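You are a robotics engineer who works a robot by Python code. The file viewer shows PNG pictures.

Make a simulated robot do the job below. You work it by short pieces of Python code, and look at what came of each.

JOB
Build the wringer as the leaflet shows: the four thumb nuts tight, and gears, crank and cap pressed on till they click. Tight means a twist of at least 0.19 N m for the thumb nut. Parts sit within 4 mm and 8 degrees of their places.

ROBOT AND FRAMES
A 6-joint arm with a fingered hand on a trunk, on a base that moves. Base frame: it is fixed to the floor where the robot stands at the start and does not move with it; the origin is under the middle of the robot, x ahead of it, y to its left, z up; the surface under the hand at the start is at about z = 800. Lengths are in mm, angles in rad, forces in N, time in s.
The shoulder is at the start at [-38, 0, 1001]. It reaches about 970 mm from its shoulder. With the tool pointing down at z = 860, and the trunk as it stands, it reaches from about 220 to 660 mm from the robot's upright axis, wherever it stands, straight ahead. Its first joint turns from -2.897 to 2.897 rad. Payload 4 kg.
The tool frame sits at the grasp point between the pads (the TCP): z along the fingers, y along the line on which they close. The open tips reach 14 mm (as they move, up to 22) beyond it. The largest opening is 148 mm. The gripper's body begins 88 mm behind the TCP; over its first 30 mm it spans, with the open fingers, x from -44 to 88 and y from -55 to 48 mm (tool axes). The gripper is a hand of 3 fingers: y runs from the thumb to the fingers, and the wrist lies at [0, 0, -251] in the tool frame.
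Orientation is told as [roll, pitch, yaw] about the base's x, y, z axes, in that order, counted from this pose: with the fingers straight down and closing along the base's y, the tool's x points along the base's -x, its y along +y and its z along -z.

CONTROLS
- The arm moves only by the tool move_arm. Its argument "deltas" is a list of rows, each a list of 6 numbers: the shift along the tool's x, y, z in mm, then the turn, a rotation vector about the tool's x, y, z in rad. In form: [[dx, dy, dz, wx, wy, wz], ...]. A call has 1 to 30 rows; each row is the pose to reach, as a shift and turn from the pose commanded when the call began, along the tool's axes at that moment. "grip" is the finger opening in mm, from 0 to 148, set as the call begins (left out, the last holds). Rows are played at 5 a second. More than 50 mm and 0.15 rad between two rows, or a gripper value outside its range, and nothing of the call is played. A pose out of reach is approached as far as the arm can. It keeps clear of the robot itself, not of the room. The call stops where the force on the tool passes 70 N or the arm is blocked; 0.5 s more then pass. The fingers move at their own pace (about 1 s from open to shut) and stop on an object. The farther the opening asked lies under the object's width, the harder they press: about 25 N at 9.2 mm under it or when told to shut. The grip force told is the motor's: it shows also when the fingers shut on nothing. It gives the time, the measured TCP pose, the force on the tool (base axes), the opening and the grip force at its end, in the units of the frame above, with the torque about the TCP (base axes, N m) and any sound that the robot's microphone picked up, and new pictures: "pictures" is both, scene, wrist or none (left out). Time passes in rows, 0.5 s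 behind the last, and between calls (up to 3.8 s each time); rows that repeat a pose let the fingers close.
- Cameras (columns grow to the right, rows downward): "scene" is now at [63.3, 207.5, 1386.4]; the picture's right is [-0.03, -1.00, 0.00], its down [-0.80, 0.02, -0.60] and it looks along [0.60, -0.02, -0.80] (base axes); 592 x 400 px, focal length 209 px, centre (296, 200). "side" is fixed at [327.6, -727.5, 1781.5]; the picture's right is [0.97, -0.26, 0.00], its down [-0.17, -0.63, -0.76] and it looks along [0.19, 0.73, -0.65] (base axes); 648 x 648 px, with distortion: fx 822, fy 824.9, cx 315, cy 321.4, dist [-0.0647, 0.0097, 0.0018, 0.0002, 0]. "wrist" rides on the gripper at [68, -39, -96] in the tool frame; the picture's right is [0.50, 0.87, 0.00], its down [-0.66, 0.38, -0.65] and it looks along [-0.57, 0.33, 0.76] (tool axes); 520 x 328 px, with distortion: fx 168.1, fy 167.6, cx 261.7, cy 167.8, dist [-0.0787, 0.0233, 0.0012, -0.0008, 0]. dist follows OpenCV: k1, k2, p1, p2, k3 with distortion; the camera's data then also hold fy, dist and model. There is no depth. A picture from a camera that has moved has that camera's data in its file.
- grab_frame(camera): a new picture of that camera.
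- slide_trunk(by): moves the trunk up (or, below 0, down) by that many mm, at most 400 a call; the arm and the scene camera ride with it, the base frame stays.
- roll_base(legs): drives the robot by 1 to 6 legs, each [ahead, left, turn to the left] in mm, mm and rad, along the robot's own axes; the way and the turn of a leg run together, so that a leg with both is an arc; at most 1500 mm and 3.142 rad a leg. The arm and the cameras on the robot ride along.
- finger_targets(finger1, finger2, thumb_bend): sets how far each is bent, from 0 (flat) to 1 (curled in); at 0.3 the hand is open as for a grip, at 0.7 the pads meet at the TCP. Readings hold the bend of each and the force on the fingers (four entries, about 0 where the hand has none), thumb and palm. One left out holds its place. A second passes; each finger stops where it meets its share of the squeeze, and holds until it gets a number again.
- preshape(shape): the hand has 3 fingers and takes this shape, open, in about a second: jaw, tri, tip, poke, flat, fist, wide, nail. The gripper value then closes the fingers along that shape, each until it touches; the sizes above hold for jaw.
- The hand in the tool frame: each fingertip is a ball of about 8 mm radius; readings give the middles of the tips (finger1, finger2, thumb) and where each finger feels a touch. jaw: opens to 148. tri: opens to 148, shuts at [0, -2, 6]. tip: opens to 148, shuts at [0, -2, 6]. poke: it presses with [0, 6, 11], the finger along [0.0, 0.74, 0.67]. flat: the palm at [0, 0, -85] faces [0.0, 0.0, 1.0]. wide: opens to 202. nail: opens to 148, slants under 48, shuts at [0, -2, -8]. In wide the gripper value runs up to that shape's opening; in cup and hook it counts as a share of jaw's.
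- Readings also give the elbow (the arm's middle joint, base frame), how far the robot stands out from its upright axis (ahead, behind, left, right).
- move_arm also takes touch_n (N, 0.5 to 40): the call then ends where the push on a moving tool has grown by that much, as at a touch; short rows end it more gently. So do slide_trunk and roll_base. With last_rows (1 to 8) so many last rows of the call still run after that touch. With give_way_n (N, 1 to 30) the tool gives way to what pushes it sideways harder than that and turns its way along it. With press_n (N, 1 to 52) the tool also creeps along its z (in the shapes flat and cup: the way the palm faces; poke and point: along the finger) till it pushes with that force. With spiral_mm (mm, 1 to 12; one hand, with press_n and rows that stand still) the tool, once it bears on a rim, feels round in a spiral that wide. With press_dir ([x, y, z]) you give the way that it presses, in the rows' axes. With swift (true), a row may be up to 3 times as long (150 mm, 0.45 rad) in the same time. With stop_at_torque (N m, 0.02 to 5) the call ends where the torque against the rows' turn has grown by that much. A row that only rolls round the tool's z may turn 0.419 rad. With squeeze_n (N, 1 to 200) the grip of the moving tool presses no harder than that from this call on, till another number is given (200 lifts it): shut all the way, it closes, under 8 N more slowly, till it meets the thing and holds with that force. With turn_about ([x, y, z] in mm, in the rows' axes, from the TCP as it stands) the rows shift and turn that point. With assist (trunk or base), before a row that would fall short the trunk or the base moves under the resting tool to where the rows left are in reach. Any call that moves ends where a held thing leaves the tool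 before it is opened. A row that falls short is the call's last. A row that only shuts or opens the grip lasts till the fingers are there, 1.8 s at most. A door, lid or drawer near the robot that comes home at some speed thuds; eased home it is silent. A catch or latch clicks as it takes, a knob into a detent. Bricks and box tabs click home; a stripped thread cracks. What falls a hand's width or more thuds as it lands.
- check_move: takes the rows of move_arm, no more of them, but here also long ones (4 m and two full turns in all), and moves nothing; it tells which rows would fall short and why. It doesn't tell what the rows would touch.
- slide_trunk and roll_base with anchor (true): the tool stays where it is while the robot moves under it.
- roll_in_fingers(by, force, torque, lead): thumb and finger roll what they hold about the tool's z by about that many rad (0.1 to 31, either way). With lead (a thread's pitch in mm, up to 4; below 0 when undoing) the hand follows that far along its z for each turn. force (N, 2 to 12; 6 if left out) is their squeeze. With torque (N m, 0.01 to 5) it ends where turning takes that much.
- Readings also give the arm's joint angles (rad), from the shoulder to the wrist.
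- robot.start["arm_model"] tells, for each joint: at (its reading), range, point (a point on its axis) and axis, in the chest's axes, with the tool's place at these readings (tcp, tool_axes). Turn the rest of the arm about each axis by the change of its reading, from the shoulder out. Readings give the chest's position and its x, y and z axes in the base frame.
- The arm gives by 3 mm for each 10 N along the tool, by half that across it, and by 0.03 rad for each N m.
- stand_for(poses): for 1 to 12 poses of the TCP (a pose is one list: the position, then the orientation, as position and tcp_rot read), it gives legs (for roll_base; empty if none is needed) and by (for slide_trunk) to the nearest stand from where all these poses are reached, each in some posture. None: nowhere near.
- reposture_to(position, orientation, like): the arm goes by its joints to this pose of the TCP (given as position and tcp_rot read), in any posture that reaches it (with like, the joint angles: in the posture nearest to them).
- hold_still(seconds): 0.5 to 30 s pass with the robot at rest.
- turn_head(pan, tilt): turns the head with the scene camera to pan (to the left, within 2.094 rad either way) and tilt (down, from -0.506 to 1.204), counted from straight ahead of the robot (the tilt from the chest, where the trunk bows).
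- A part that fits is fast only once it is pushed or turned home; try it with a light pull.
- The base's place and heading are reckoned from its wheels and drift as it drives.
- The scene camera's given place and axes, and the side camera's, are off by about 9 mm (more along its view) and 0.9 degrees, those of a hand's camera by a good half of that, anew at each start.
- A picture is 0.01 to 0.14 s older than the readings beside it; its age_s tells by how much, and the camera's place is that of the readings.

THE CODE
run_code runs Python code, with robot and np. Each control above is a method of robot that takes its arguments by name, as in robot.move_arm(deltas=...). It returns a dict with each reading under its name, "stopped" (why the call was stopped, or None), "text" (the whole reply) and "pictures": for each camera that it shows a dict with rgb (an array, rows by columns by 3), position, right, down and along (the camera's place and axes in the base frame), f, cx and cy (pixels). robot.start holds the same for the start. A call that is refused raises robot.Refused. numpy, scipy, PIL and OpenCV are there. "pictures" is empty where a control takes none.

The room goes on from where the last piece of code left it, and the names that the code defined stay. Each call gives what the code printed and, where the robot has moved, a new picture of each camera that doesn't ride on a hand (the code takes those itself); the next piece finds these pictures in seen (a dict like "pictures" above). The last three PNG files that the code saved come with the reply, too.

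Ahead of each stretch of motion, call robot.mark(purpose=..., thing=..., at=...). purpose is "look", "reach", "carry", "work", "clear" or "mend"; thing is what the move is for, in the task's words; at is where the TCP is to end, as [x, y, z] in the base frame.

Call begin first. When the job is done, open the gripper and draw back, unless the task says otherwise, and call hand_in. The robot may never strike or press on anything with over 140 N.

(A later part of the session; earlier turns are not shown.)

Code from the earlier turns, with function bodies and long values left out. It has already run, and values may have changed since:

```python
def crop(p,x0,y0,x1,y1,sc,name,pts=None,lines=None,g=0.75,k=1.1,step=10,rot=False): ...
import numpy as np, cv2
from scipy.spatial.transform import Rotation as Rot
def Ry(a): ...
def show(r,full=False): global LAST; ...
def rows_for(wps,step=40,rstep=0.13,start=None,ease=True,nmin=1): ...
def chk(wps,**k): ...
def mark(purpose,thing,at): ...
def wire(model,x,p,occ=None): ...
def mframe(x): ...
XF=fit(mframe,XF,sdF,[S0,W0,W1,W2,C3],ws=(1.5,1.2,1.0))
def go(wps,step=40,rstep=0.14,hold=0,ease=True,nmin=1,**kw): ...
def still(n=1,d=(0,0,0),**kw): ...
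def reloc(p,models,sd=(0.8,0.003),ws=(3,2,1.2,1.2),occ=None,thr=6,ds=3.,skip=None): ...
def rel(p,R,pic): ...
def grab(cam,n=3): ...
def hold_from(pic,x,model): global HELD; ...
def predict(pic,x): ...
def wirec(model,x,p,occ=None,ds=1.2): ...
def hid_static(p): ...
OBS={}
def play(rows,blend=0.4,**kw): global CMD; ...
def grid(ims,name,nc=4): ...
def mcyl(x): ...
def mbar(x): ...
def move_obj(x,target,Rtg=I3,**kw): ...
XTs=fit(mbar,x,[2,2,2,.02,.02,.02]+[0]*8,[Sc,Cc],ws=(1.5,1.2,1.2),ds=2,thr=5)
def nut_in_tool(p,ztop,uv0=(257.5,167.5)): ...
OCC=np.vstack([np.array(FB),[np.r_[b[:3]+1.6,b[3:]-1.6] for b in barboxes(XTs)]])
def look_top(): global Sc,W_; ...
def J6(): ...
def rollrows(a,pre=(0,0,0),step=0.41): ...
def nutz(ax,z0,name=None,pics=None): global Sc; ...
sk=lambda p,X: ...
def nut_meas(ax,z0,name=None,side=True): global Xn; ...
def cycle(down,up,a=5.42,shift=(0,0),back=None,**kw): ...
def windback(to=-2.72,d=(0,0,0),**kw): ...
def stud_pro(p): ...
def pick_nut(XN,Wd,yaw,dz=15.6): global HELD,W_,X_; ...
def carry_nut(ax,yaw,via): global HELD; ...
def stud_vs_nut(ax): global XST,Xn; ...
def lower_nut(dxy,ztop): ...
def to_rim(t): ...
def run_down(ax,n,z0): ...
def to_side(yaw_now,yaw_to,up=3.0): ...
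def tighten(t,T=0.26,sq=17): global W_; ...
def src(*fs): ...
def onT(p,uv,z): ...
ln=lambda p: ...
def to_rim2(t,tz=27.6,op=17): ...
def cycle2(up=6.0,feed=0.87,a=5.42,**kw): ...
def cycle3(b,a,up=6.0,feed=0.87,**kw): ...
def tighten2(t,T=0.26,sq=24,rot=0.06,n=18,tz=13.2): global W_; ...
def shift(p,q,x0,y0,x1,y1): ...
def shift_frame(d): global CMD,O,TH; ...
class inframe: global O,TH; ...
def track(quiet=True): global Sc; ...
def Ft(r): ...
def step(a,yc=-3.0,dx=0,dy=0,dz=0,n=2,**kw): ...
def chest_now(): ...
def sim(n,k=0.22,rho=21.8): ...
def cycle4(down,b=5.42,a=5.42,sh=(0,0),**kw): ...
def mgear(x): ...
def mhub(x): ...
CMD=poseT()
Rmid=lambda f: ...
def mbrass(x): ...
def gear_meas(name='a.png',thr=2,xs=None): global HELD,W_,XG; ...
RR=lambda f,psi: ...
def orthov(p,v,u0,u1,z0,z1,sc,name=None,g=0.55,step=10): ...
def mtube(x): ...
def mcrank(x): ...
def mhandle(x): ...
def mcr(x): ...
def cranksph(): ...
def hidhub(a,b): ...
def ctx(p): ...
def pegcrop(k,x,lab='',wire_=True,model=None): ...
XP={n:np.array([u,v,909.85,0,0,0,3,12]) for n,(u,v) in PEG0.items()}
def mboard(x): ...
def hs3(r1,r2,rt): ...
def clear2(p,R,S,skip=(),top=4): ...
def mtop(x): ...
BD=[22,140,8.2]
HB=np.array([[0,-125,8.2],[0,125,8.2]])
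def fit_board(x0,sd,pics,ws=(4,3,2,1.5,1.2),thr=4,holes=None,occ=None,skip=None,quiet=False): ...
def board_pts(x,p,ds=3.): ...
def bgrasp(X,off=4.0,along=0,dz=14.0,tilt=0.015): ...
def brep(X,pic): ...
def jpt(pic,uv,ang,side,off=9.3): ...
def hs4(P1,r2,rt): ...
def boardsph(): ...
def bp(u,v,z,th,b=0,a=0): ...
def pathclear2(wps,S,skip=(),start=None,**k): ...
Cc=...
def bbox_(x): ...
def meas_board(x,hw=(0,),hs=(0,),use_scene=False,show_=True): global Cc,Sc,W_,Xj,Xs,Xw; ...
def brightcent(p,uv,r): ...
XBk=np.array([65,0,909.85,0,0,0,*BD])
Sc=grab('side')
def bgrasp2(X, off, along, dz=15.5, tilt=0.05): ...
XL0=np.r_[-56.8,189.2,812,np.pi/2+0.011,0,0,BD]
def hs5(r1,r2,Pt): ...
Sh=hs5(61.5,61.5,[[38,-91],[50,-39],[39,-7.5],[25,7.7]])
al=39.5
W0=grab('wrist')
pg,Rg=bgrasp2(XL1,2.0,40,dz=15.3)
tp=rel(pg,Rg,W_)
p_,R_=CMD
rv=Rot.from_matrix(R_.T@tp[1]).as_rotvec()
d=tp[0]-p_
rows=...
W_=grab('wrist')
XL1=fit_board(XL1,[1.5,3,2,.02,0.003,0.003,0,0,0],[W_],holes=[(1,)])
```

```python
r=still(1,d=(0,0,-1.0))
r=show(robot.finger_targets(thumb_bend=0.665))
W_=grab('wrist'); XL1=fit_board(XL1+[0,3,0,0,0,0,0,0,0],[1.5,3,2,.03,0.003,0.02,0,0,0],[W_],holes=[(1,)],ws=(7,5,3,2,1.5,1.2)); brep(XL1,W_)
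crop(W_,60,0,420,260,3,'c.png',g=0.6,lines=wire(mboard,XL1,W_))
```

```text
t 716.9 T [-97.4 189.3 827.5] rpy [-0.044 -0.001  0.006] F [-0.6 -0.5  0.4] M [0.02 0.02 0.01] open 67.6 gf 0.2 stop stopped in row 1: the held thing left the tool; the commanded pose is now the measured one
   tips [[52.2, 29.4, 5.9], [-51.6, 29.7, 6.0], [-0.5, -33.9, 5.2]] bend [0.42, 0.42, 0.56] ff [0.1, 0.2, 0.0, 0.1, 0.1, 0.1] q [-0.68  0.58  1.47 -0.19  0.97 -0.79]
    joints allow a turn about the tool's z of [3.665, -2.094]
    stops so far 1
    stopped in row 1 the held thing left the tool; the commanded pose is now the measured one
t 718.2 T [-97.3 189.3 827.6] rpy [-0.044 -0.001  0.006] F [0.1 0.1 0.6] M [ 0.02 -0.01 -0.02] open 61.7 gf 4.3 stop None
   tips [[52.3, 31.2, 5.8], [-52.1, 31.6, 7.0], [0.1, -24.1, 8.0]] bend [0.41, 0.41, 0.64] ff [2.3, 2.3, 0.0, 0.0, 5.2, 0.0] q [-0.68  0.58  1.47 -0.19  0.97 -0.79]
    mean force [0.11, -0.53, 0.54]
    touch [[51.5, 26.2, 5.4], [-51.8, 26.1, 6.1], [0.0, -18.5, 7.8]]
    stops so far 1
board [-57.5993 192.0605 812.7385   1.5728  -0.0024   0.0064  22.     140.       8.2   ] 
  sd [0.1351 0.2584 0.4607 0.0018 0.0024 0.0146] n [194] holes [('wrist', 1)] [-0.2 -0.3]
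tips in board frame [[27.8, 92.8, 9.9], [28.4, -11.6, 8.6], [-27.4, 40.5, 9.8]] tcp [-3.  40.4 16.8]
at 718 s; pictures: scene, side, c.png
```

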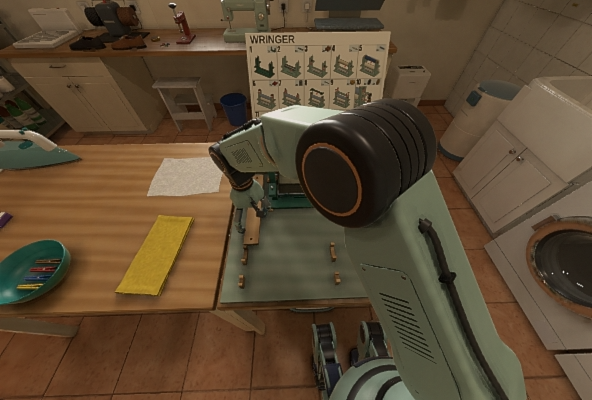

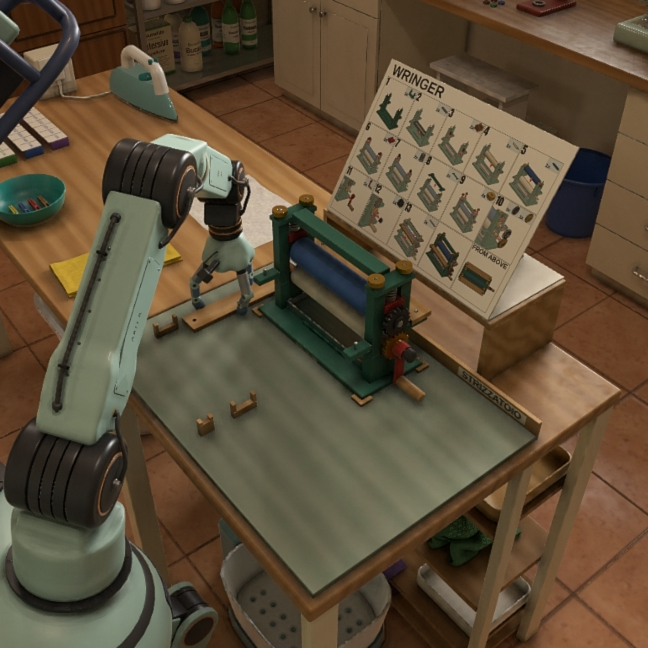

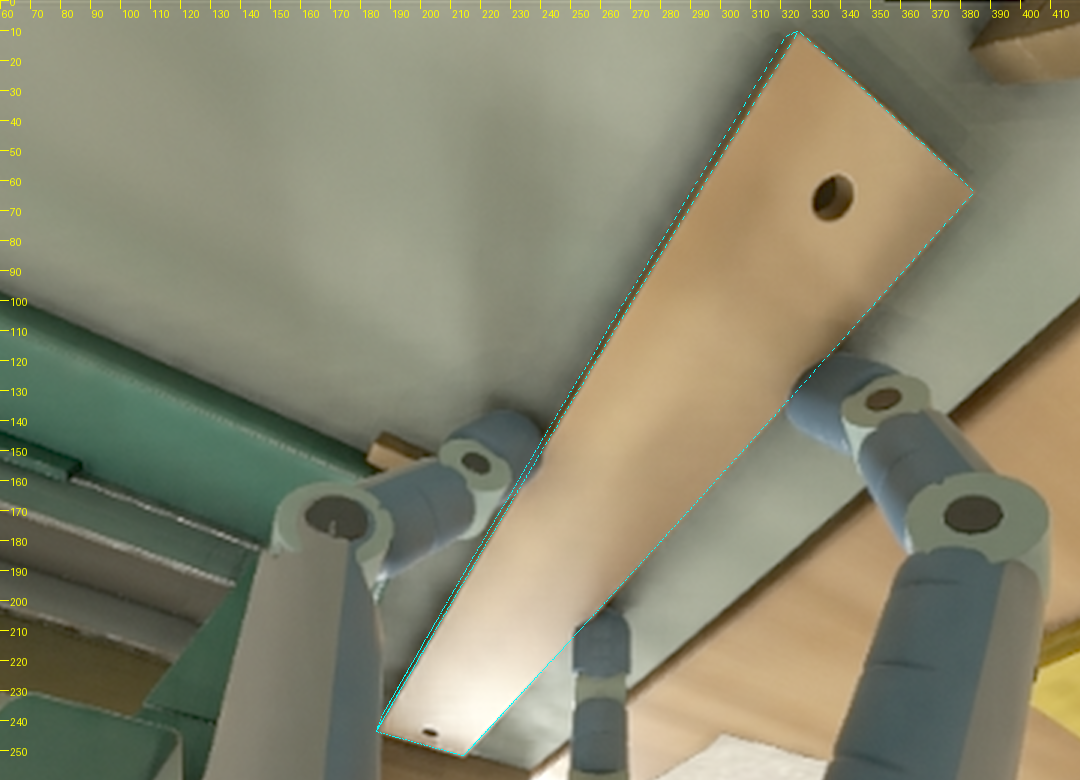

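```python
hold_from(W_,XL1,mboard); OBS.pop('boardL',None)
mark('carry','board',[-68,40,928])
R=CMD[1]
r=play([np.r_[R.T@np.array(d),0,0,0] for d in [(0,0,3),(-.5,1,8),(-2,3.5,15),(-4.5,6,23),(-7,8,30)]])
W_=grab('wrist'); Xp=predict(W_,XL1); print('pred',Xp[:6].round(3))
XL2=fit_board(Xp,[1.5,2,2,.02,0.03,0.04,0,0,0],[W_],holes=[(1,)],ws=(6,4,3,2,1.5,1.2)); brep(XL2,W_)
crop(W_,60,0,420,260,3,'c.png',g=0.6,lines=wire(mboard,Xp,W_))
hold_from(W_,XL2,mboard); XL1=XL2
wpG=[bp(-125,205,900,1.52),bp(-200,170,935,1.15),bp(-180,80,944,0.6),bp(-120,15,944,0.15,-.02),bp(-82,0,940,0,-.03),bp(-70,0,933,0,-.03)]
print(pathclear2(wpG,Sh,step=30,rstep=.11)); print(pathclear2(wpG,boardsph(),step=30,rstep=.11))
chk(wpG,step=30,rstep=.11,start=CMD)
```

```text
t 719.5 T [-102.6  197.8  857.8] rpy [-0.044 -0.001  0.006] F [-0.6  0.2 -0.4] M [0.01 0.02 0.  ] open 61.8 gf 4.3 stop None
   tips [[52.3, 31.2, 5.8], [-52.1, 31.6, 7.0], [0.1, -24.1, 8.0]] bend [0.41, 0.41, 0.64] ff [2.5, 2.7, 0.0, 0.0, 5.1, 0.1] q [-0.7   0.54  1.45 -0.19  1.03 -0.78]
    touch [[51.4, 25.3, 6.6], [-52.0, 25.5, 6.0], [0.2, -17.6, 8.1]]
    joints allow a turn about the tool's z of [3.665, -2.094]
    stops so far 1
pred [-65.63  201.538 841.468   1.573  -0.003   0.006]
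board [-65.7535 201.7791 841.152    1.5767   0.001    0.0067  22.     140.       8.2   ] 
  sd [0.1476 0.2846 0.5136 0.0022 0.0037 0.0181] n [195] holes [('wrist', 1)] [0.1 0. ]
tips in board frame [[28.0, 92.6, 9.9], [28.1, -11.8, 8.9], [-27.5, 40.5, 9.9]] tcp [-3.1 40.4 17. ]
(19, [(3.7, 'frame9', [-74.0, 40.0, 950.0]), (4.1, 'frame9', [-78.0, 40.0, 953.0]), (4.3, 'top2', [-82.0, 40.0, 956.0]), (11.0, 'top2', [-93.0, 42.0, 958.0]), (18.4, 'frame10', [-109.0, 199.0, 864.0])])
(19, [(4.6, 'cradle3', [-109.0, 199.0, 864.0]), (4.8, 'peg-11', [-219.0, 194.0, 943.0]), (5.9, 'frame9', [-208.0, 198.0, 938.0]), (7.8, 'peg-11', [-231.0, 191.0, 947.0]), (8.1, 'cradle3', [-114.0, 200.0, 870.0])])
19 every row is in reach
fingertips at the last pose, as now bent (base frame): [[575.0, 413.0, 944.0], [615.0, 317.0, 945.0], [544.0, 344.0, 943.0]]
at 720 s; pictures: scene, side, c.png
```

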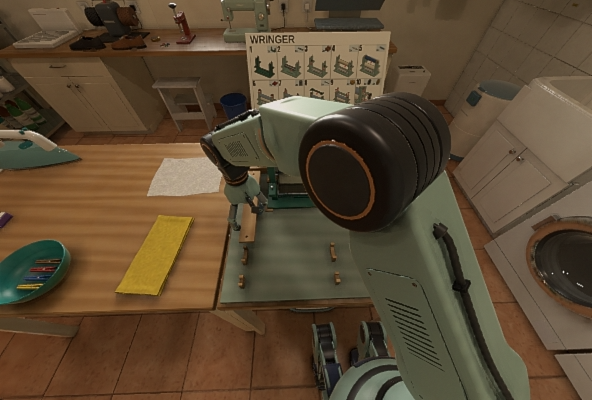

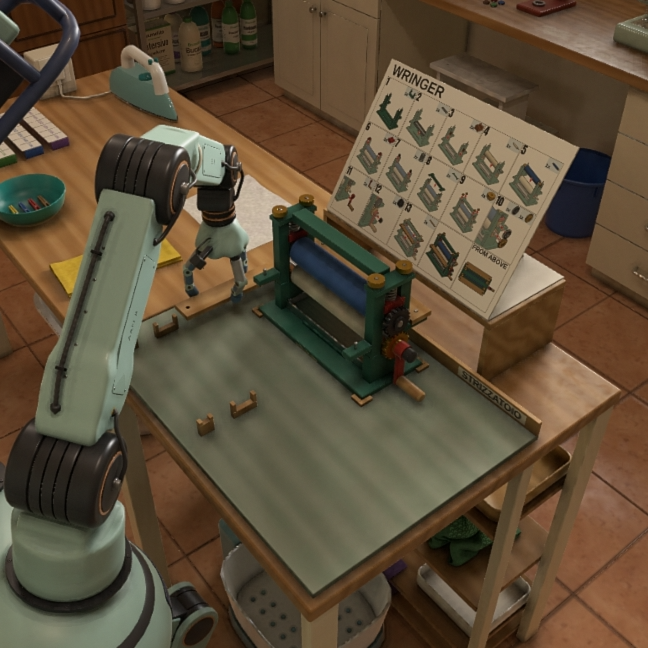

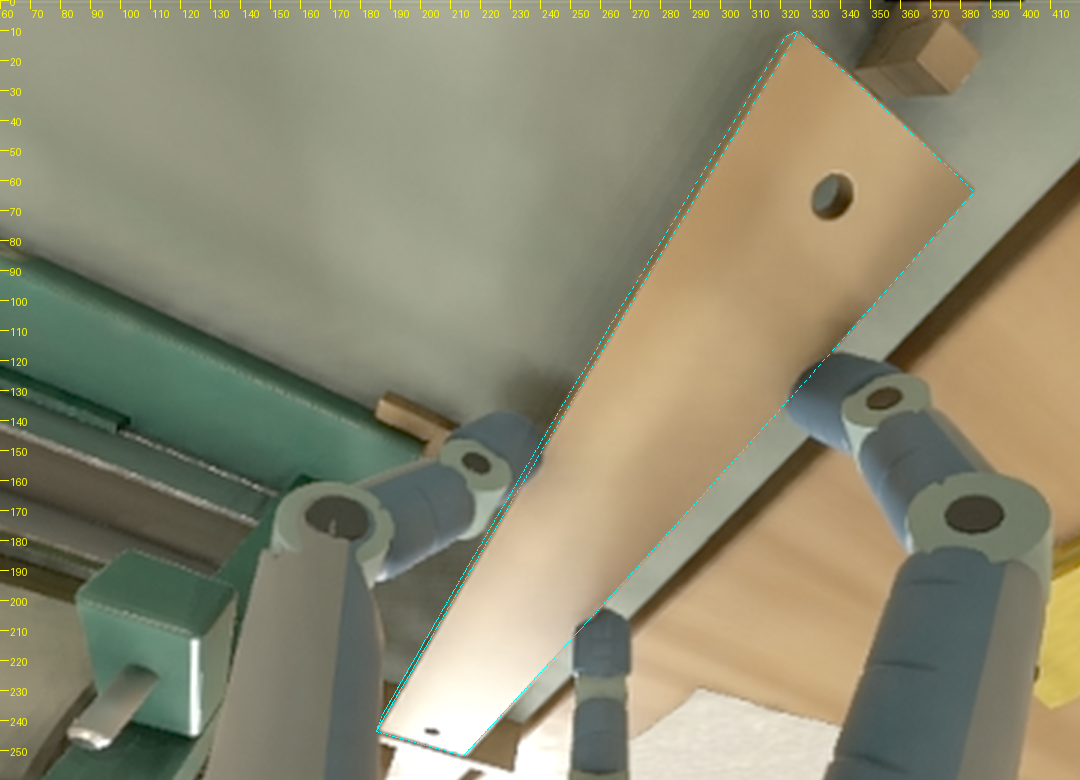

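```python
wpG=[bp(-78,205,872,1.57),bp(-150,208,920,1.54),bp(-225,170,940,1.2),bp(-205,70,942,0.62),bp(-135,2,938,0.15,-.02),bp(-88,-5,934,0,-.03),bp(-69,-1.5,930,0,-.03)]
a=pathclear2(wpG,Sh,step=30,rstep=.11); b=pathclear2(wpG,boardsph(),step=30,rstep=.11); print(a); print(b)
rows=rows_for(wpG,step=30,rstep=.11,start=CMD); t=robot.check_move(deltas=rows.round(4).tolist())['text']; print(len(rows),t)
if 'every row' in t and a[1][0][0]>4 and b[1][0][0]>5:
    r=go(wpG,step=30,rstep=.11,hold=1)
    OCC2=OCC; OCC=np.vstack([np.array(OCC),bbox_(XBk).reshape(1,6)])
    Xj=meas_board(XL1,hw=(1,),hs=(0,))
    crop(W_,0,0,520,328,2,'c.png',g=0.6,lines=wire(mboard,Xj,W_)+wirec(mcyl,XP['NL'],W_,ds=.3))
    crop(Sc,240,240,400,380,6,'a.png',g=0.6,lines=wire(mboard,Xj,Sc)+wirec(mcyl,XP['NR'],Sc,ds=.3)+wirec(mcyl,XP['NL'],Sc,ds=.3))
```

```text
(21, [(5.2, 'frame9', [-73.0, 39.0, 947.0]), (6.7, 'frame9', [-78.0, 38.0, 948.0]), (9.2, 'frame9', [-82.0, 36.0, 949.0]), (15.9, 'frame10', [-106.0, 199.0, 865.0]), (16.0, 'frame9', [-93.0, 36.0, 951.0])])
(21, [(7.1, 'peg-1-1', [-73.0, 39.0, 947.0]), (7.3, 'cradle3', [-106.0, 199.0, 865.0]), (9.6, 'peg-1-1', [-78.0, 38.0, 948.0]), (10.0, 'peg-1-1', [-82.0, 36.0, 949.0]), (11.4, 'cradle3', [-109.0, 200.0, 872.0])])
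21 every row is in reach
fingertips at the last pose, as now bent (base frame): [[576.0, 412.0, 942.0], [617.0, 316.0, 942.0], [545.0, 343.0, 940.0]]
t 724.2 T [-72.9  38.2 948.2] rpy [-0.006 -0.009 -1.573] F [-0.5  1.  -0.3] M [ 0.05  0.01 -0.01] open 61.8 gf 4.8 stop None
   tips [[52.3, 31.2, 5.8], [-52.1, 31.6, 7.0], [0.1, -24.1, 8.0]] bend [0.41, 0.41, 0.64] ff [2.4, 2.6, 0.0, 0.0, 5.2, 0.1] q [-0.41  0.27  1.58 -0.09  1.11  0.45]
    touch [[52.2, 26.5, 6.4], [-52.1, 26.0, 6.8], [1.1, -18.0, 8.5]]
    joints allow a turn about the tool's z of [2.443, -3.316]
    stops so far 1
by arm [-68.702   0.485 931.245  -0.001  -0.009  -0.032]
reloc n 197 rms 0.37 dTCP [0.83 0.22 1.01] drot [-0.0028  0.0143 -0.0021]
reloc n 878 rms 0.31 dTCP [ 0.4  -0.72  1.12] drot [-0.0023 -0.001   0.0004]
reloc n 757 rms 0.22 dTCP [0.98 1.06 0.34] drot [-0.0011 -0.0013  0.0029]
by wrist reloc [-68.187   0.65  932.319  -0.003  -0.011  -0.018]
board [-67.5516   1.0083 931.1287  -0.0037  -0.0077  -0.0308  22.     140.       8.2   ] 
  sd [0.2541 0.1262 0.3774 0.0018 0.0029 0.0119] n [193, 268] holes [('wrist', 1), ('side', 0)] [ 0.3  0.1 -5.5 -5.1]
wrist hole bottoms [[-68.6, -124.3, 933.7], [-67.8, 125.6, 930.9]]
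joint hole bottoms [[-68.0, -124.0, 932.1], [-67.1, 126.0, 930.2]]
at 724 s; pictures: scene, side, c.png, a.png
```

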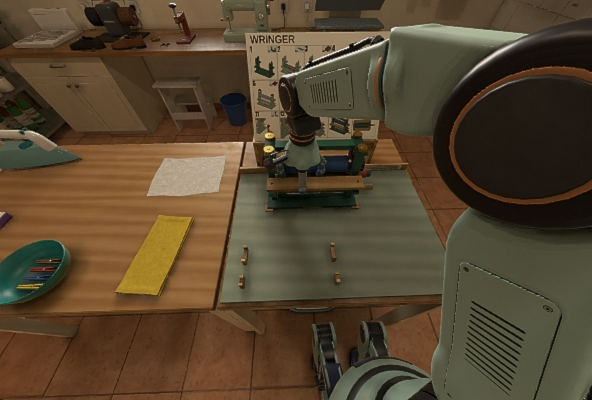

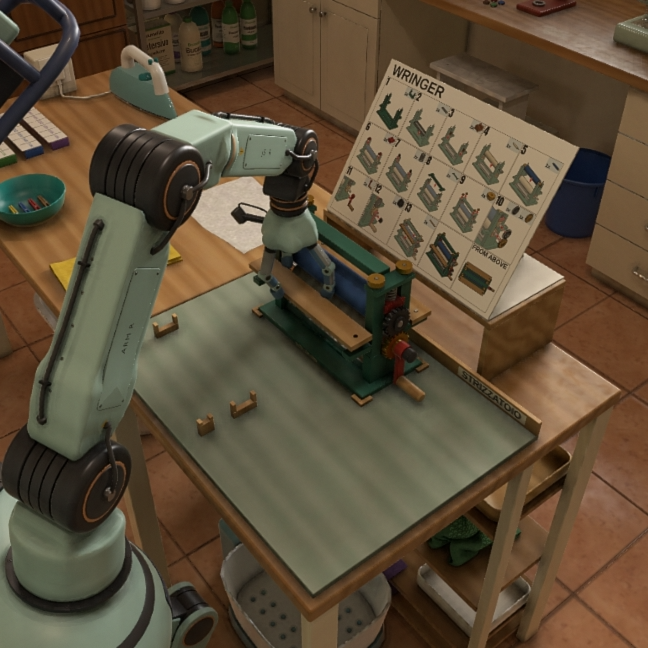

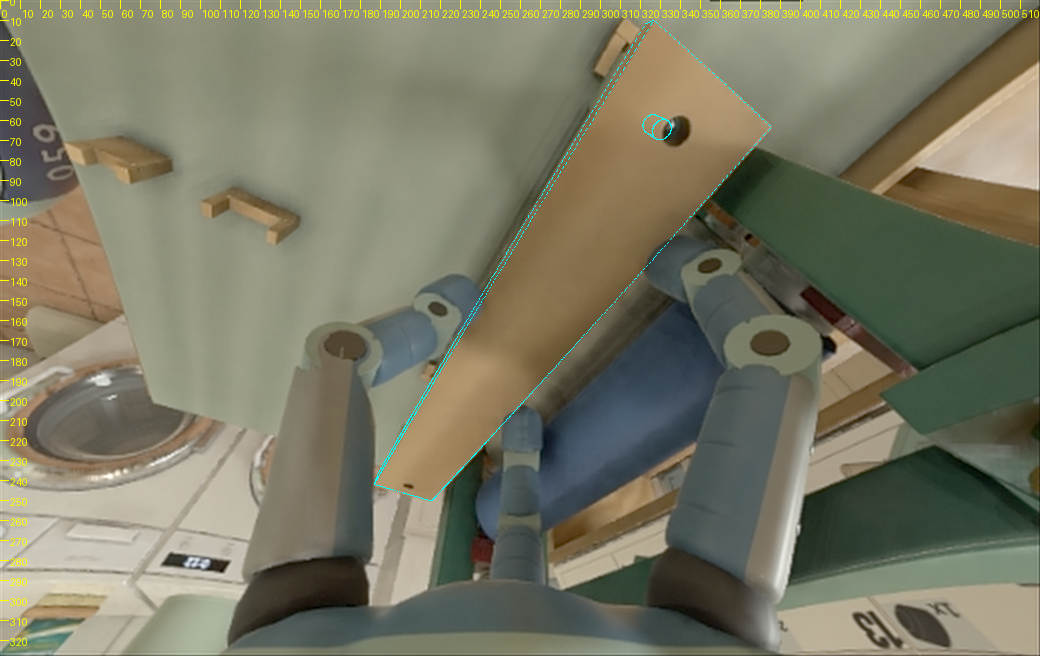

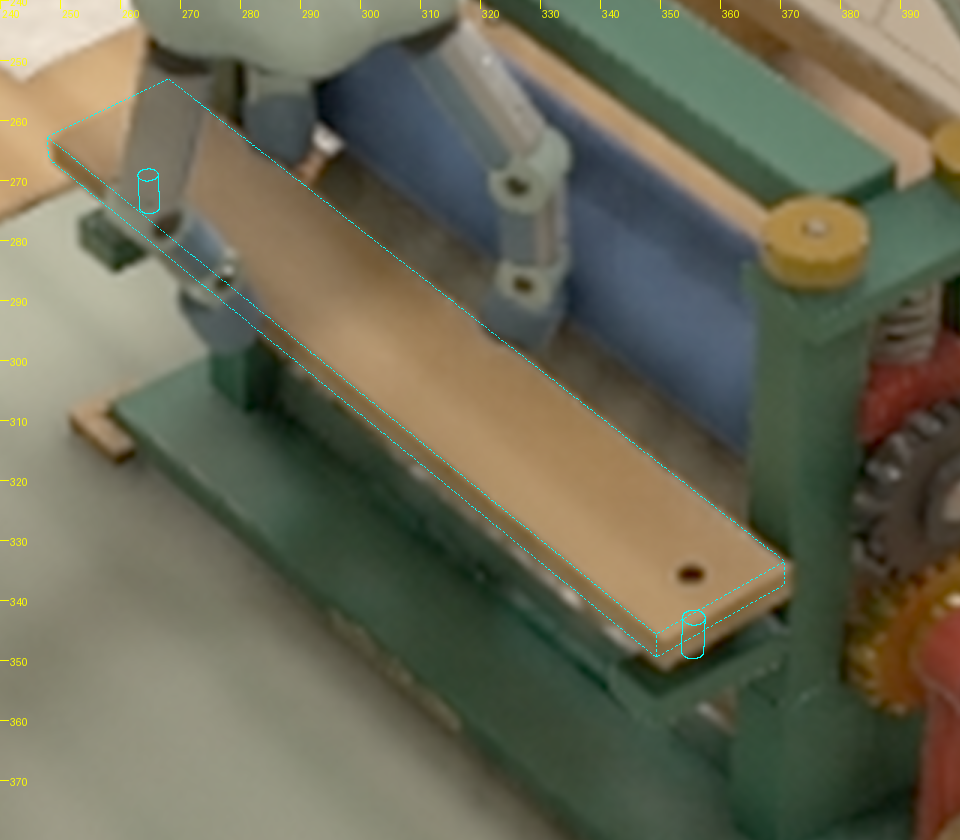

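```python
def hsph_skip(p,XT,uv): return np.zeros(len(XT),bool)
Xsc=fit_board(Xj,[3,3,2,.01,.01,.005,0,0,0],[Sc,Cc],holes=[(0,),(0,1)],ws=(2,1.5,1.2,1.2))
print(((HB*[1,1,0])@mboard(Xsc)[1].T+Xsc[:3]).round(1))
Xa=fit_board(Xj,[3,3,2,.01,.01,.01,0.3,1,0],[W_,Sc,Cc],holes=[(1,),(0,),(0,1)],ws=(2,1.5,1.2,1.2))
a=crop(W_,315,45,355,85,18,None,g=0.55,lines=wirec(mcyl,np.r_[XP['NL'][:7],13],W_,ds=.3),step=5)
b=crop(W_,315,45,355,85,18,None,g=0.55,step=5)
grid([a,b],'a.png',2)
crop(Cc,258,165,372,205,10,'b.png',g=0.6,lines=wire(mboard,Xj,Cc))
crop(W_,300,60,520,328,3.6,'c.png',g=0.5,lines=wire(mframe,XF,W_)+wire(mbar,XTs,W_))
```

```text
board [-67.5697  -1.3794 931.3239  -0.0005   0.0007  -0.0323  22.     140.       8.2   ] 
  sd [0.5199 0.3555 0.5953 0.0037 0.0037 0.0055] n [277, 297] holes [('side', 0), ('scene', 0), ('scene', 1)] [ 0.4  0.6  0.3  1.  -0.2  1. ]
[[ -67.6 -126.4  931.2]
 [ -67.5  123.6  931.4]]
board [-67.2425  -0.3006 930.6383  -0.0026  -0.0048  -0.0314  22.0866 141.4111   8.2   ] 
  sd [0.2455 0.2416 0.4033 0.0018 0.003  0.0089] n [195, 278, 306] holes [('wrist', 1), ('side', 0), ('scene', 0), ('scene', 1)] [-4.8  7.8 -1.8 -1.4 -1.7  0.9 -2.1  2. ]
at 724 s; pictures: a.png, b.png, c.png
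```

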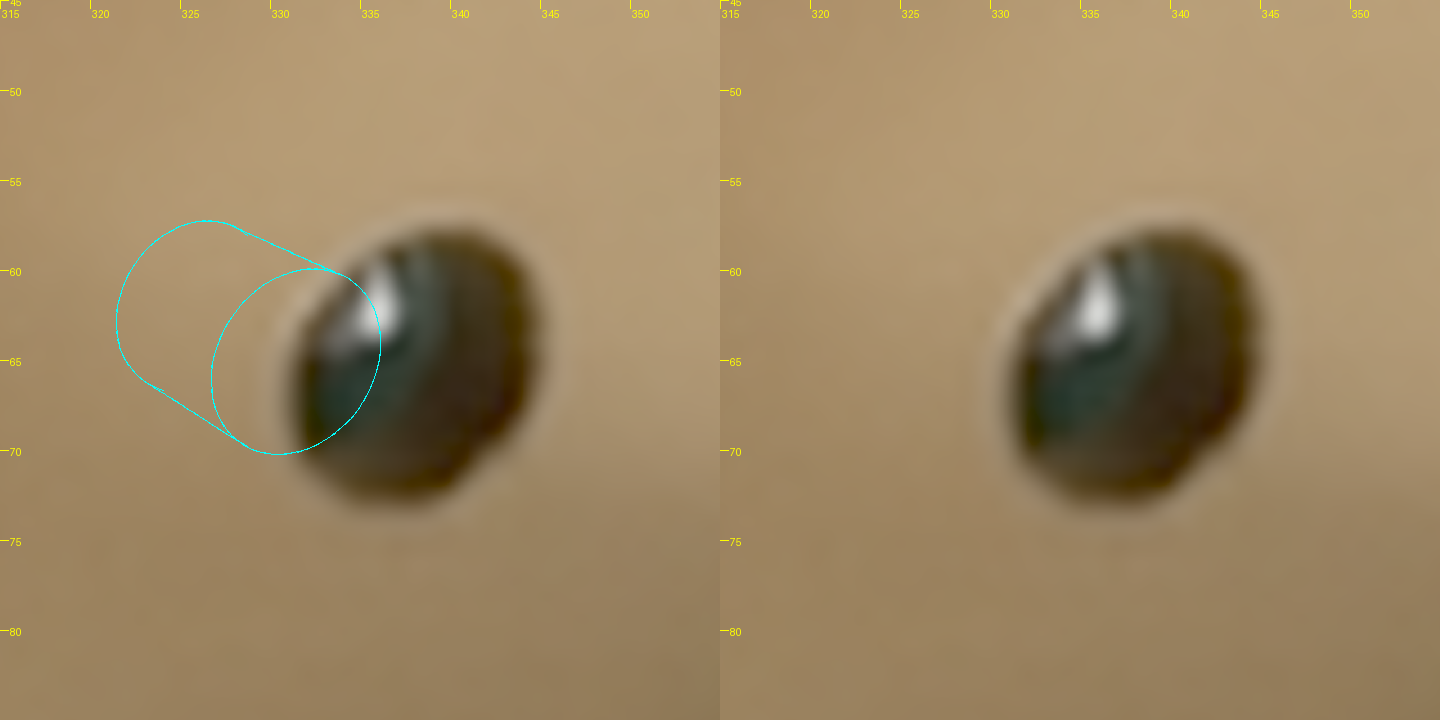

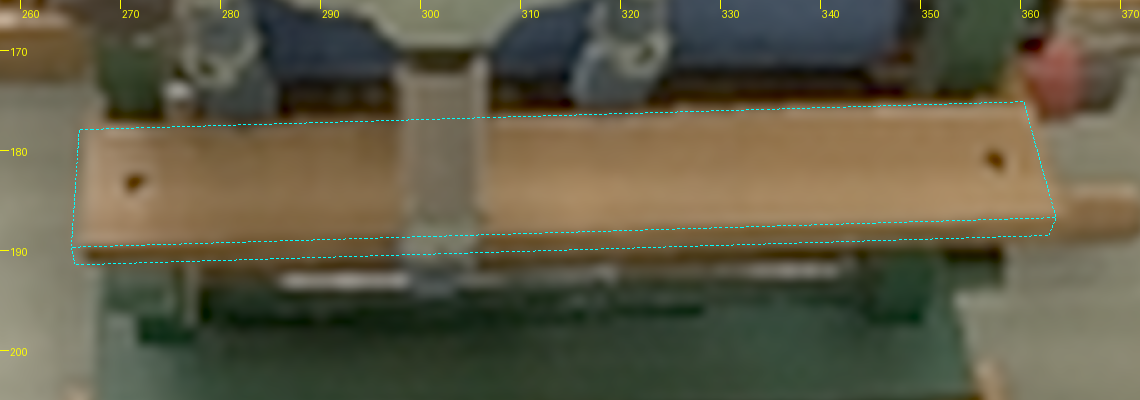

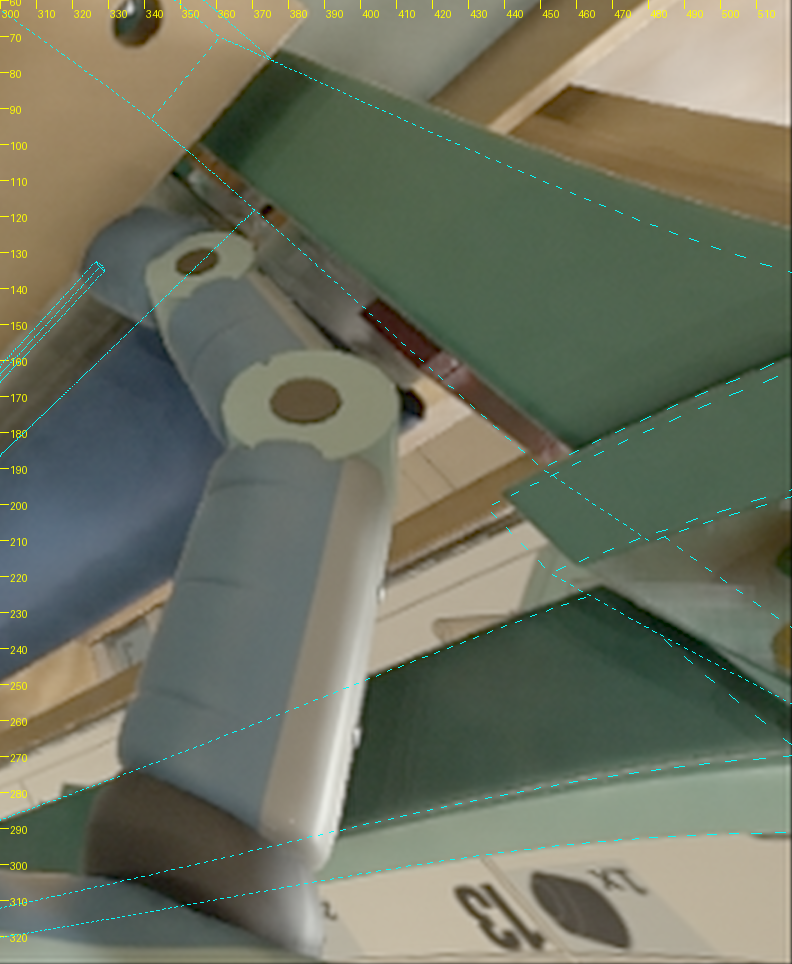

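```python
Xe=np.array([-67.6,-1.4,931.2,-0.0015,-0.002,-0.032,*BD])
r=go([move_obj(Xe,[-65,0,925.5],Ry(-0.03))],step=3,ease=False,hold=1,touch_n=3)
W_=grab('wrist'); Sc_o,Cc_o=Sc,Cc; Sc=grab('side'); Cc=grab('scene'); Sc['adj']=Sc_o['adj'].copy(); Cc['adj']=Cc_o['adj'].copy()
occ=np.vstack([np.array(OCC),bbox_(np.r_[-65,0,925.5,0,0,0,BD]).reshape(1,6)])
reloc(Sc,[mframe(XF),mbar(XTs)],sd=(2,0.004),ws=(2,1.5,1.2),skip=hid_static(Sc),occ=occ)
reloc(Cc,[mframe(XF),mbar(XTs)],sd=(2,0.004),ws=(3,2,1.5,1.2),skip=hid_static(Cc),occ=occ)
Xsc=fit_board(np.r_[-65,0,925.5,0,0,-.03,BD],[3,3,1.5,.01,.01,.005,0,0,0],[Sc,Cc],holes=[(0,),(0,1)],ws=(2,1.5,1.2,1.2))
print(((HB*[1,1,0])@mboard(Xsc)[1].T+Xsc[:3]).round(1))
crop(W_,315,45,355,85,18,'a.png',g=0.55,step=5)
```

```text
t 725.3 T [-70.1  40.7 942.7] rpy [-0.003 -0.001 -1.575] F [-0.7 -0.2 -0.9] M [ 0.04 -0.02 -0.04] open 61.6 gf 5.1 stop None
   tips [[52.3, 31.2, 5.8], [-52.1, 31.6, 7.0], [0.1, -24.1, 8.0]] bend [0.41, 0.41, 0.64] ff [3.1, 2.9, 0.1, 0.0, 5.1, 0.1] q [-0.41  0.28  1.59 -0.09  1.1   0.44]
    touch [[51.6, 26.1, 5.9], [-51.3, 25.8, 5.8], [-0.8, -18.3, 8.6]]
    joints allow a turn about the tool's z of [2.443, -3.316]
    stops so far 1
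reloc n 884 rms 0.31 dTCP [ 0.13 -1.04  1.68] drot [-0.0023 -0.0013  0.0001]
reloc n 789 rms 0.24 dTCP [0.92 1.22 0.52] drot [-0.0015 -0.0013  0.0026]
board [-64.9805   1.1094 925.4033  -0.       0.0121  -0.0323  22.     140.       8.2   ] 
  sd [0.5737 0.5176 0.6745 0.0036 0.0038 0.0065] n [277, 294] holes [('side', 0), ('scene', 0), ('scene', 1)] [ 0.1  1.   0.7  1.2 -0.7  1.2]
[[ -65.  -123.9  923.9]
 [ -65.   126.1  926.9]]
at 725 s; pictures: scene, side, a.png
```

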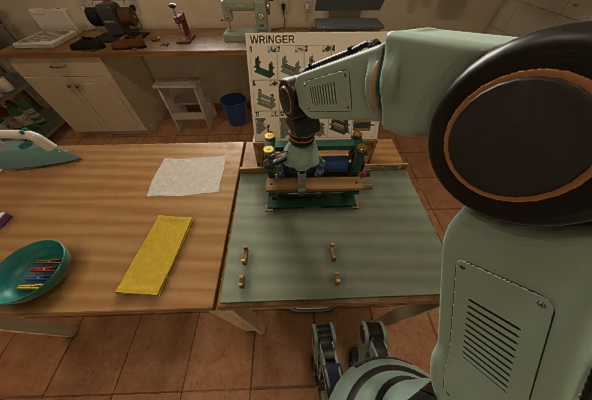

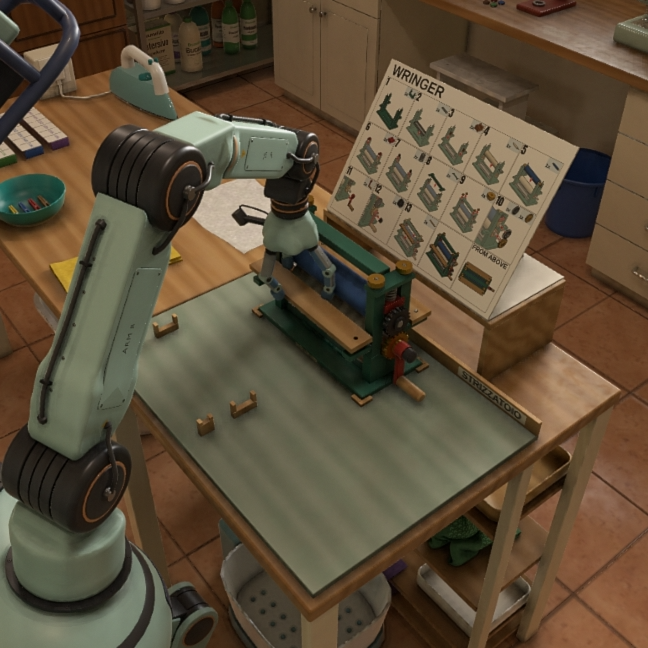

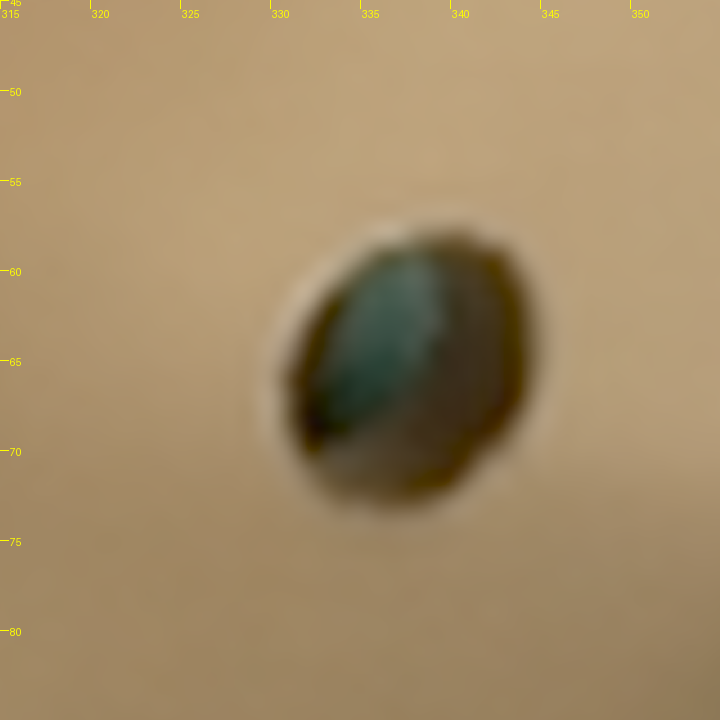

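```python
Xe=np.array([-64.65,1.0,925.4,-0.0025,0.006,-0.03,*BD])
tp=move_obj(Xe,[-65,0,925.4],Ry(-0.03)); p_,R_=CMD; rv=Rot.from_matrix(R_.T@tp[1]).as_rotvec(); d=tp[0]-p_; print(d)
rows=[np.r_[R_.T@(d*f+[0,0,-z]),rv*f] for f,z in((1,0.3),(1,1.5),(1,3),(1,4.5),(1,6),(1,7.5),(1,7.5))]
r=play(rows,touch_n=3)
W_=grab('wrist'); Sc_o,Cc_o=Sc,Cc; Sc=grab('side'); Cc=grab('scene'); Sc['adj']=Sc_o['adj'].copy(); Cc['adj']=Cc_o['adj'].copy()
Xsc=fit_board(np.r_[-65,0,919,0,0,-.03,BD],[3,3,3,.01,.02,.005,0,0,0],[Sc,Cc],holes=[(0,),()],ws=(2,2,1.5,1.2,1.2))
print(((HB*[1,1,0])@mboard(Xsc)[1].T+Xsc[:3]).round(1))
crop(W_,315,45,355,85,14,'a.png',g=0.55,step=5)
crop(Sc,335,320,380,365,14,'b.png',g=0.6,lines=wirec(mcyl,XP['NR'],Sc,ds=.3),step=5)
```

```text
[-0.44812279 -0.91388852 -0.23575361]
t 726.9 T [-71.1  38.5 935.2] rpy [-0.013 -0.007 -1.574] F [-0.6 -0.6 -1. ] M [ 0.   -0.04  0.01] open 61.6 gf 5.6 stop None
   tips [[52.3, 31.2, 5.8], [-52.1, 31.6, 7.0], [0.1, -24.1, 8.0]] bend [0.41, 0.41, 0.64] ff [2.7, 3.0, 0.0, 0.0, 5.3, 0.1] q [-0.41  0.29  1.59 -0.09  1.09  0.44]
    touch [[51.6, 26.2, 6.2], [-51.9, 26.2, 5.9], [0.4, -18.7, 8.0]]
    joints allow a turn about the tool's z of [2.443, -3.316]
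    stops so far 1
board [-66.3072   0.0641 918.6213   0.0025   0.0042  -0.0313  22.     140.       8.2   ] 
  sd [0.7837 0.8051 0.9749 0.0039 0.0042 0.0054] n [277, 292] holes [('side', 0)] [0.1 2.8]
[[ -66.  -124.9  918.1]
 [ -66.6  125.1  919.1]]
at 727 s; pictures: scene, side, a.png, b.png
```

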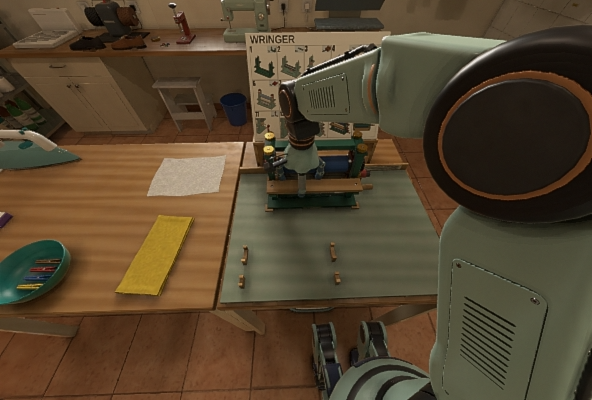

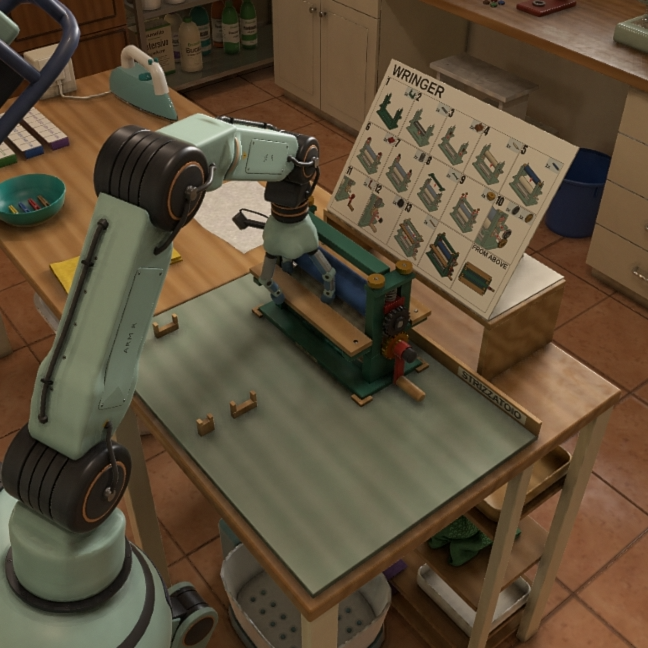

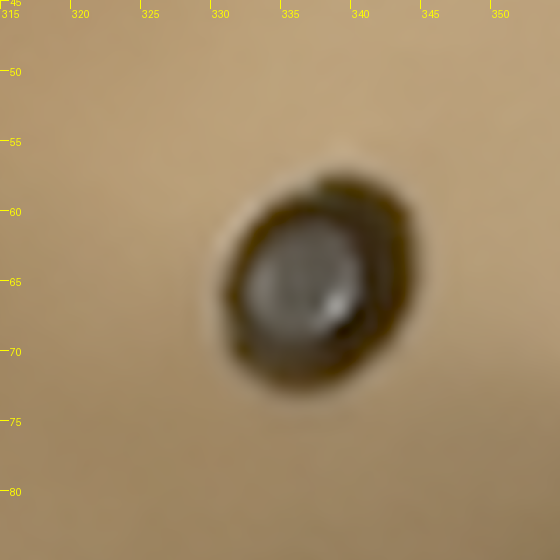

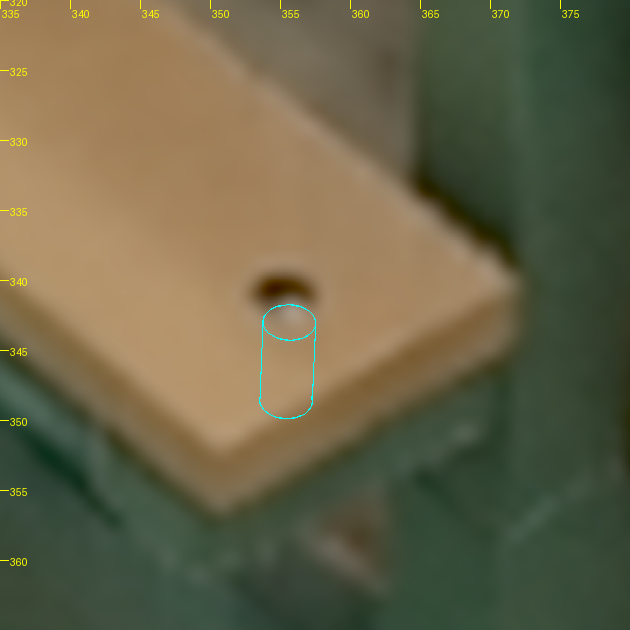

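```python
R=CMD[1]
r=play([np.r_[R.T@np.array([0.3,0,-z]),0,0,0] for z in (2,4,5.5,7,8.2,9.4,10.6)],touch_n=3)
W_=grab('wrist'); Sc_o,Cc_o=Sc,Cc; Sc=grab('side'); Cc=grab('scene'); Sc['adj']=Sc_o['adj'].copy(); Cc['adj']=Cc_o['adj'].copy()
Xsc=fit_board(np.r_[-65,0,911,0,0,-.02,BD],[2,2,3,.01,.02,.01,0,0,0],[Sc,Cc],ws=(2,2,1.5,1.2,1.2))
print(((HB*[1,1,0])@mboard(Xsc)[1].T+Xsc[:3]).round(1))
crop(W_,315,45,355,85,14,'a.png',g=0.55,step=5)
crop(Sc,335,320,380,365,14,'b.png',g=0.6,lines=wirec(mcyl,XP['NR'],Sc,ds=.3),step=5)
```

```text
t 728.6 T [-70.7  38.5 928.5] rpy [-0.014 -0.009 -1.572] F [ 0.2 -0.2  0. ] M [-0.    0.02 -0.02] open 61.6 gf 5.8 stop stopped in row 6: the force on the tool changed by as much as was asked; the commanded pose now lies on the row's line, as far along as the tool got
   tips [[52.3, 31.2, 5.8], [-52.1, 31.6, 7.0], [0.1, -24.1, 8.0]] bend [0.41, 0.41, 0.64] ff [3.0, 3.1, 0.0, 0.0, 5.5, 0.1] q [-0.4   0.3   1.6  -0.09  1.08  0.45]
    touch [[51.7, 25.8, 6.0], [-52.0, 25.7, 6.7], [-0.8, -18.3, 8.0]]
    joints allow a turn about the tool's z of [2.443, -3.316]
    stops so far 1
    stopped in row 6 the force on the tool changed by as much as was asked; the commanded pose now lies on the row's line, as far along as the tool got
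board [-65.8582   0.1929 912.2018   0.0034   0.001   -0.0218  22.     140.       8.2   ] 
  sd [0.7985 0.7752 0.9939 0.0046 0.0046 0.0091] n [276, 286] holes [] []
[[ -65.4 -124.8  912.1]
 [ -66.3  125.2  912.3]]
at 729 s; pictures: scene, side, a.png, b.png
```

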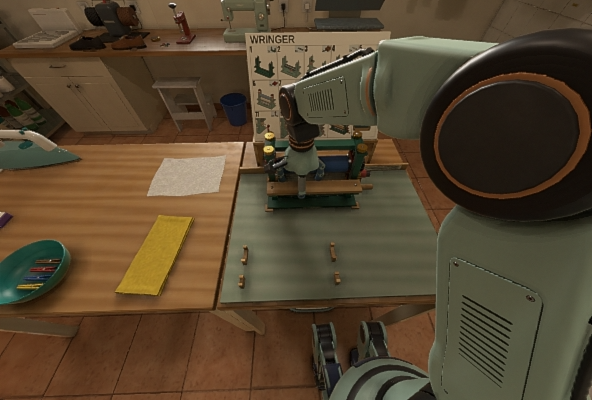

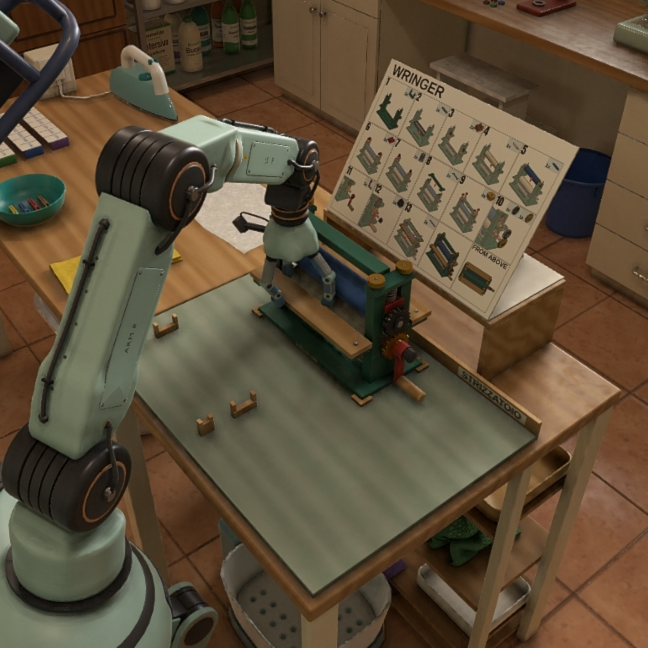

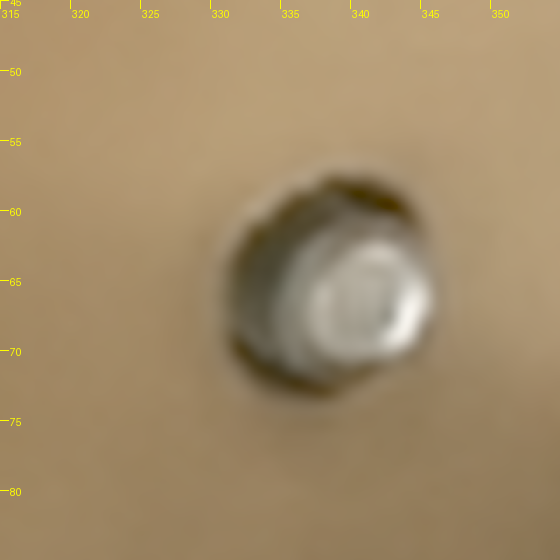

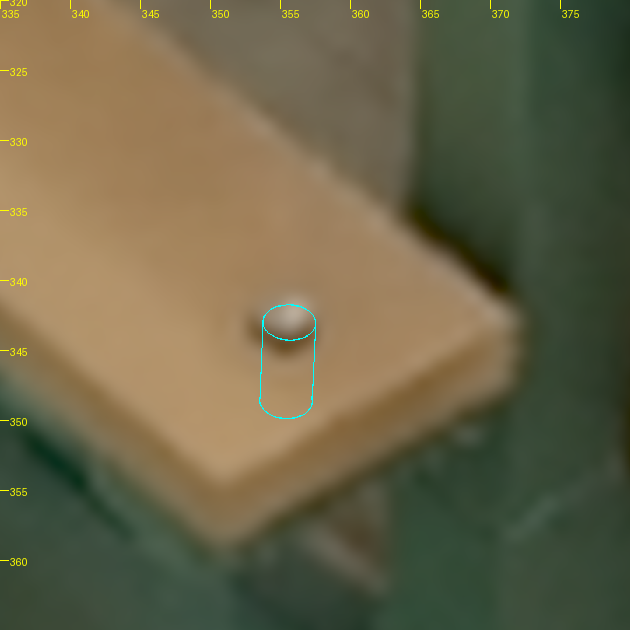

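```python
mark('clear','board',[-230,20,1010])
r=show(robot.finger_targets(thumb_bend=0.54))
R=CMD[1]
r=play([np.r_[R.T@np.array(d),0,0,0] for d in [(2.2,-.5,0.5),(2.5,-1.5,4),(2,-3,9),(0,-5,15),(-8,-8,21),(-22,-10,25)]])
W_=grab('wrist'); crop(W_,0,0,520,328,2,'c.png',g=0.6)
```

```text
t 729.6 T [-71.5  40.5 928.5] rpy [-0.011 -0.009 -1.573] F [2.8 0.5 0. ] M [ 0.   -0.04 -0.03] open 73.4 gf 3.0 stop None
   tips [[52.2, 31.8, 5.4], [-52.0, 31.7, 5.5], [0.0, -40.5, 6.6]] bend [0.41, 0.42, 0.54] ff [2.9, 2.8, 0.1, 0.1, 0.0, 0.0] q [-0.4   0.3   1.6  -0.09  1.08  0.45]
    mean force [1.53, 0.6, 0.08]
    touch [[52.8, 25.0, 5.8], [-52.0, 25.2, 6.4], None]
    stops so far 1
t 731.1 T [-71.5  34.2 943.3] rpy [-0.013 -0.007 -1.574] F [ 0.5 -0.3  0.1] M [-0.01  0.02 -0.04] open 69.9 gf 0.0 stop stopped in row 6: the held thing left the tool; the commanded pose is now the measured one
   tips [[52.2, 29.1, 5.4], [-51.3, 28.8, 5.3], [0.1, -38.2, 5.9]] bend [0.42, 0.42, 0.54] ff [0.0, 0.0, 0.0, 0.0, 0.0, 0.1] q [-0.4   0.28  1.59 -0.09  1.11  0.44]
    joints allow a turn about the tool's z of [2.443, -3.316]
    stops so far 1
    stopped in row 6 the held thing left the tool; the commanded pose is now the measured one
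at 731 s; pictures: scene, side, c.png
```

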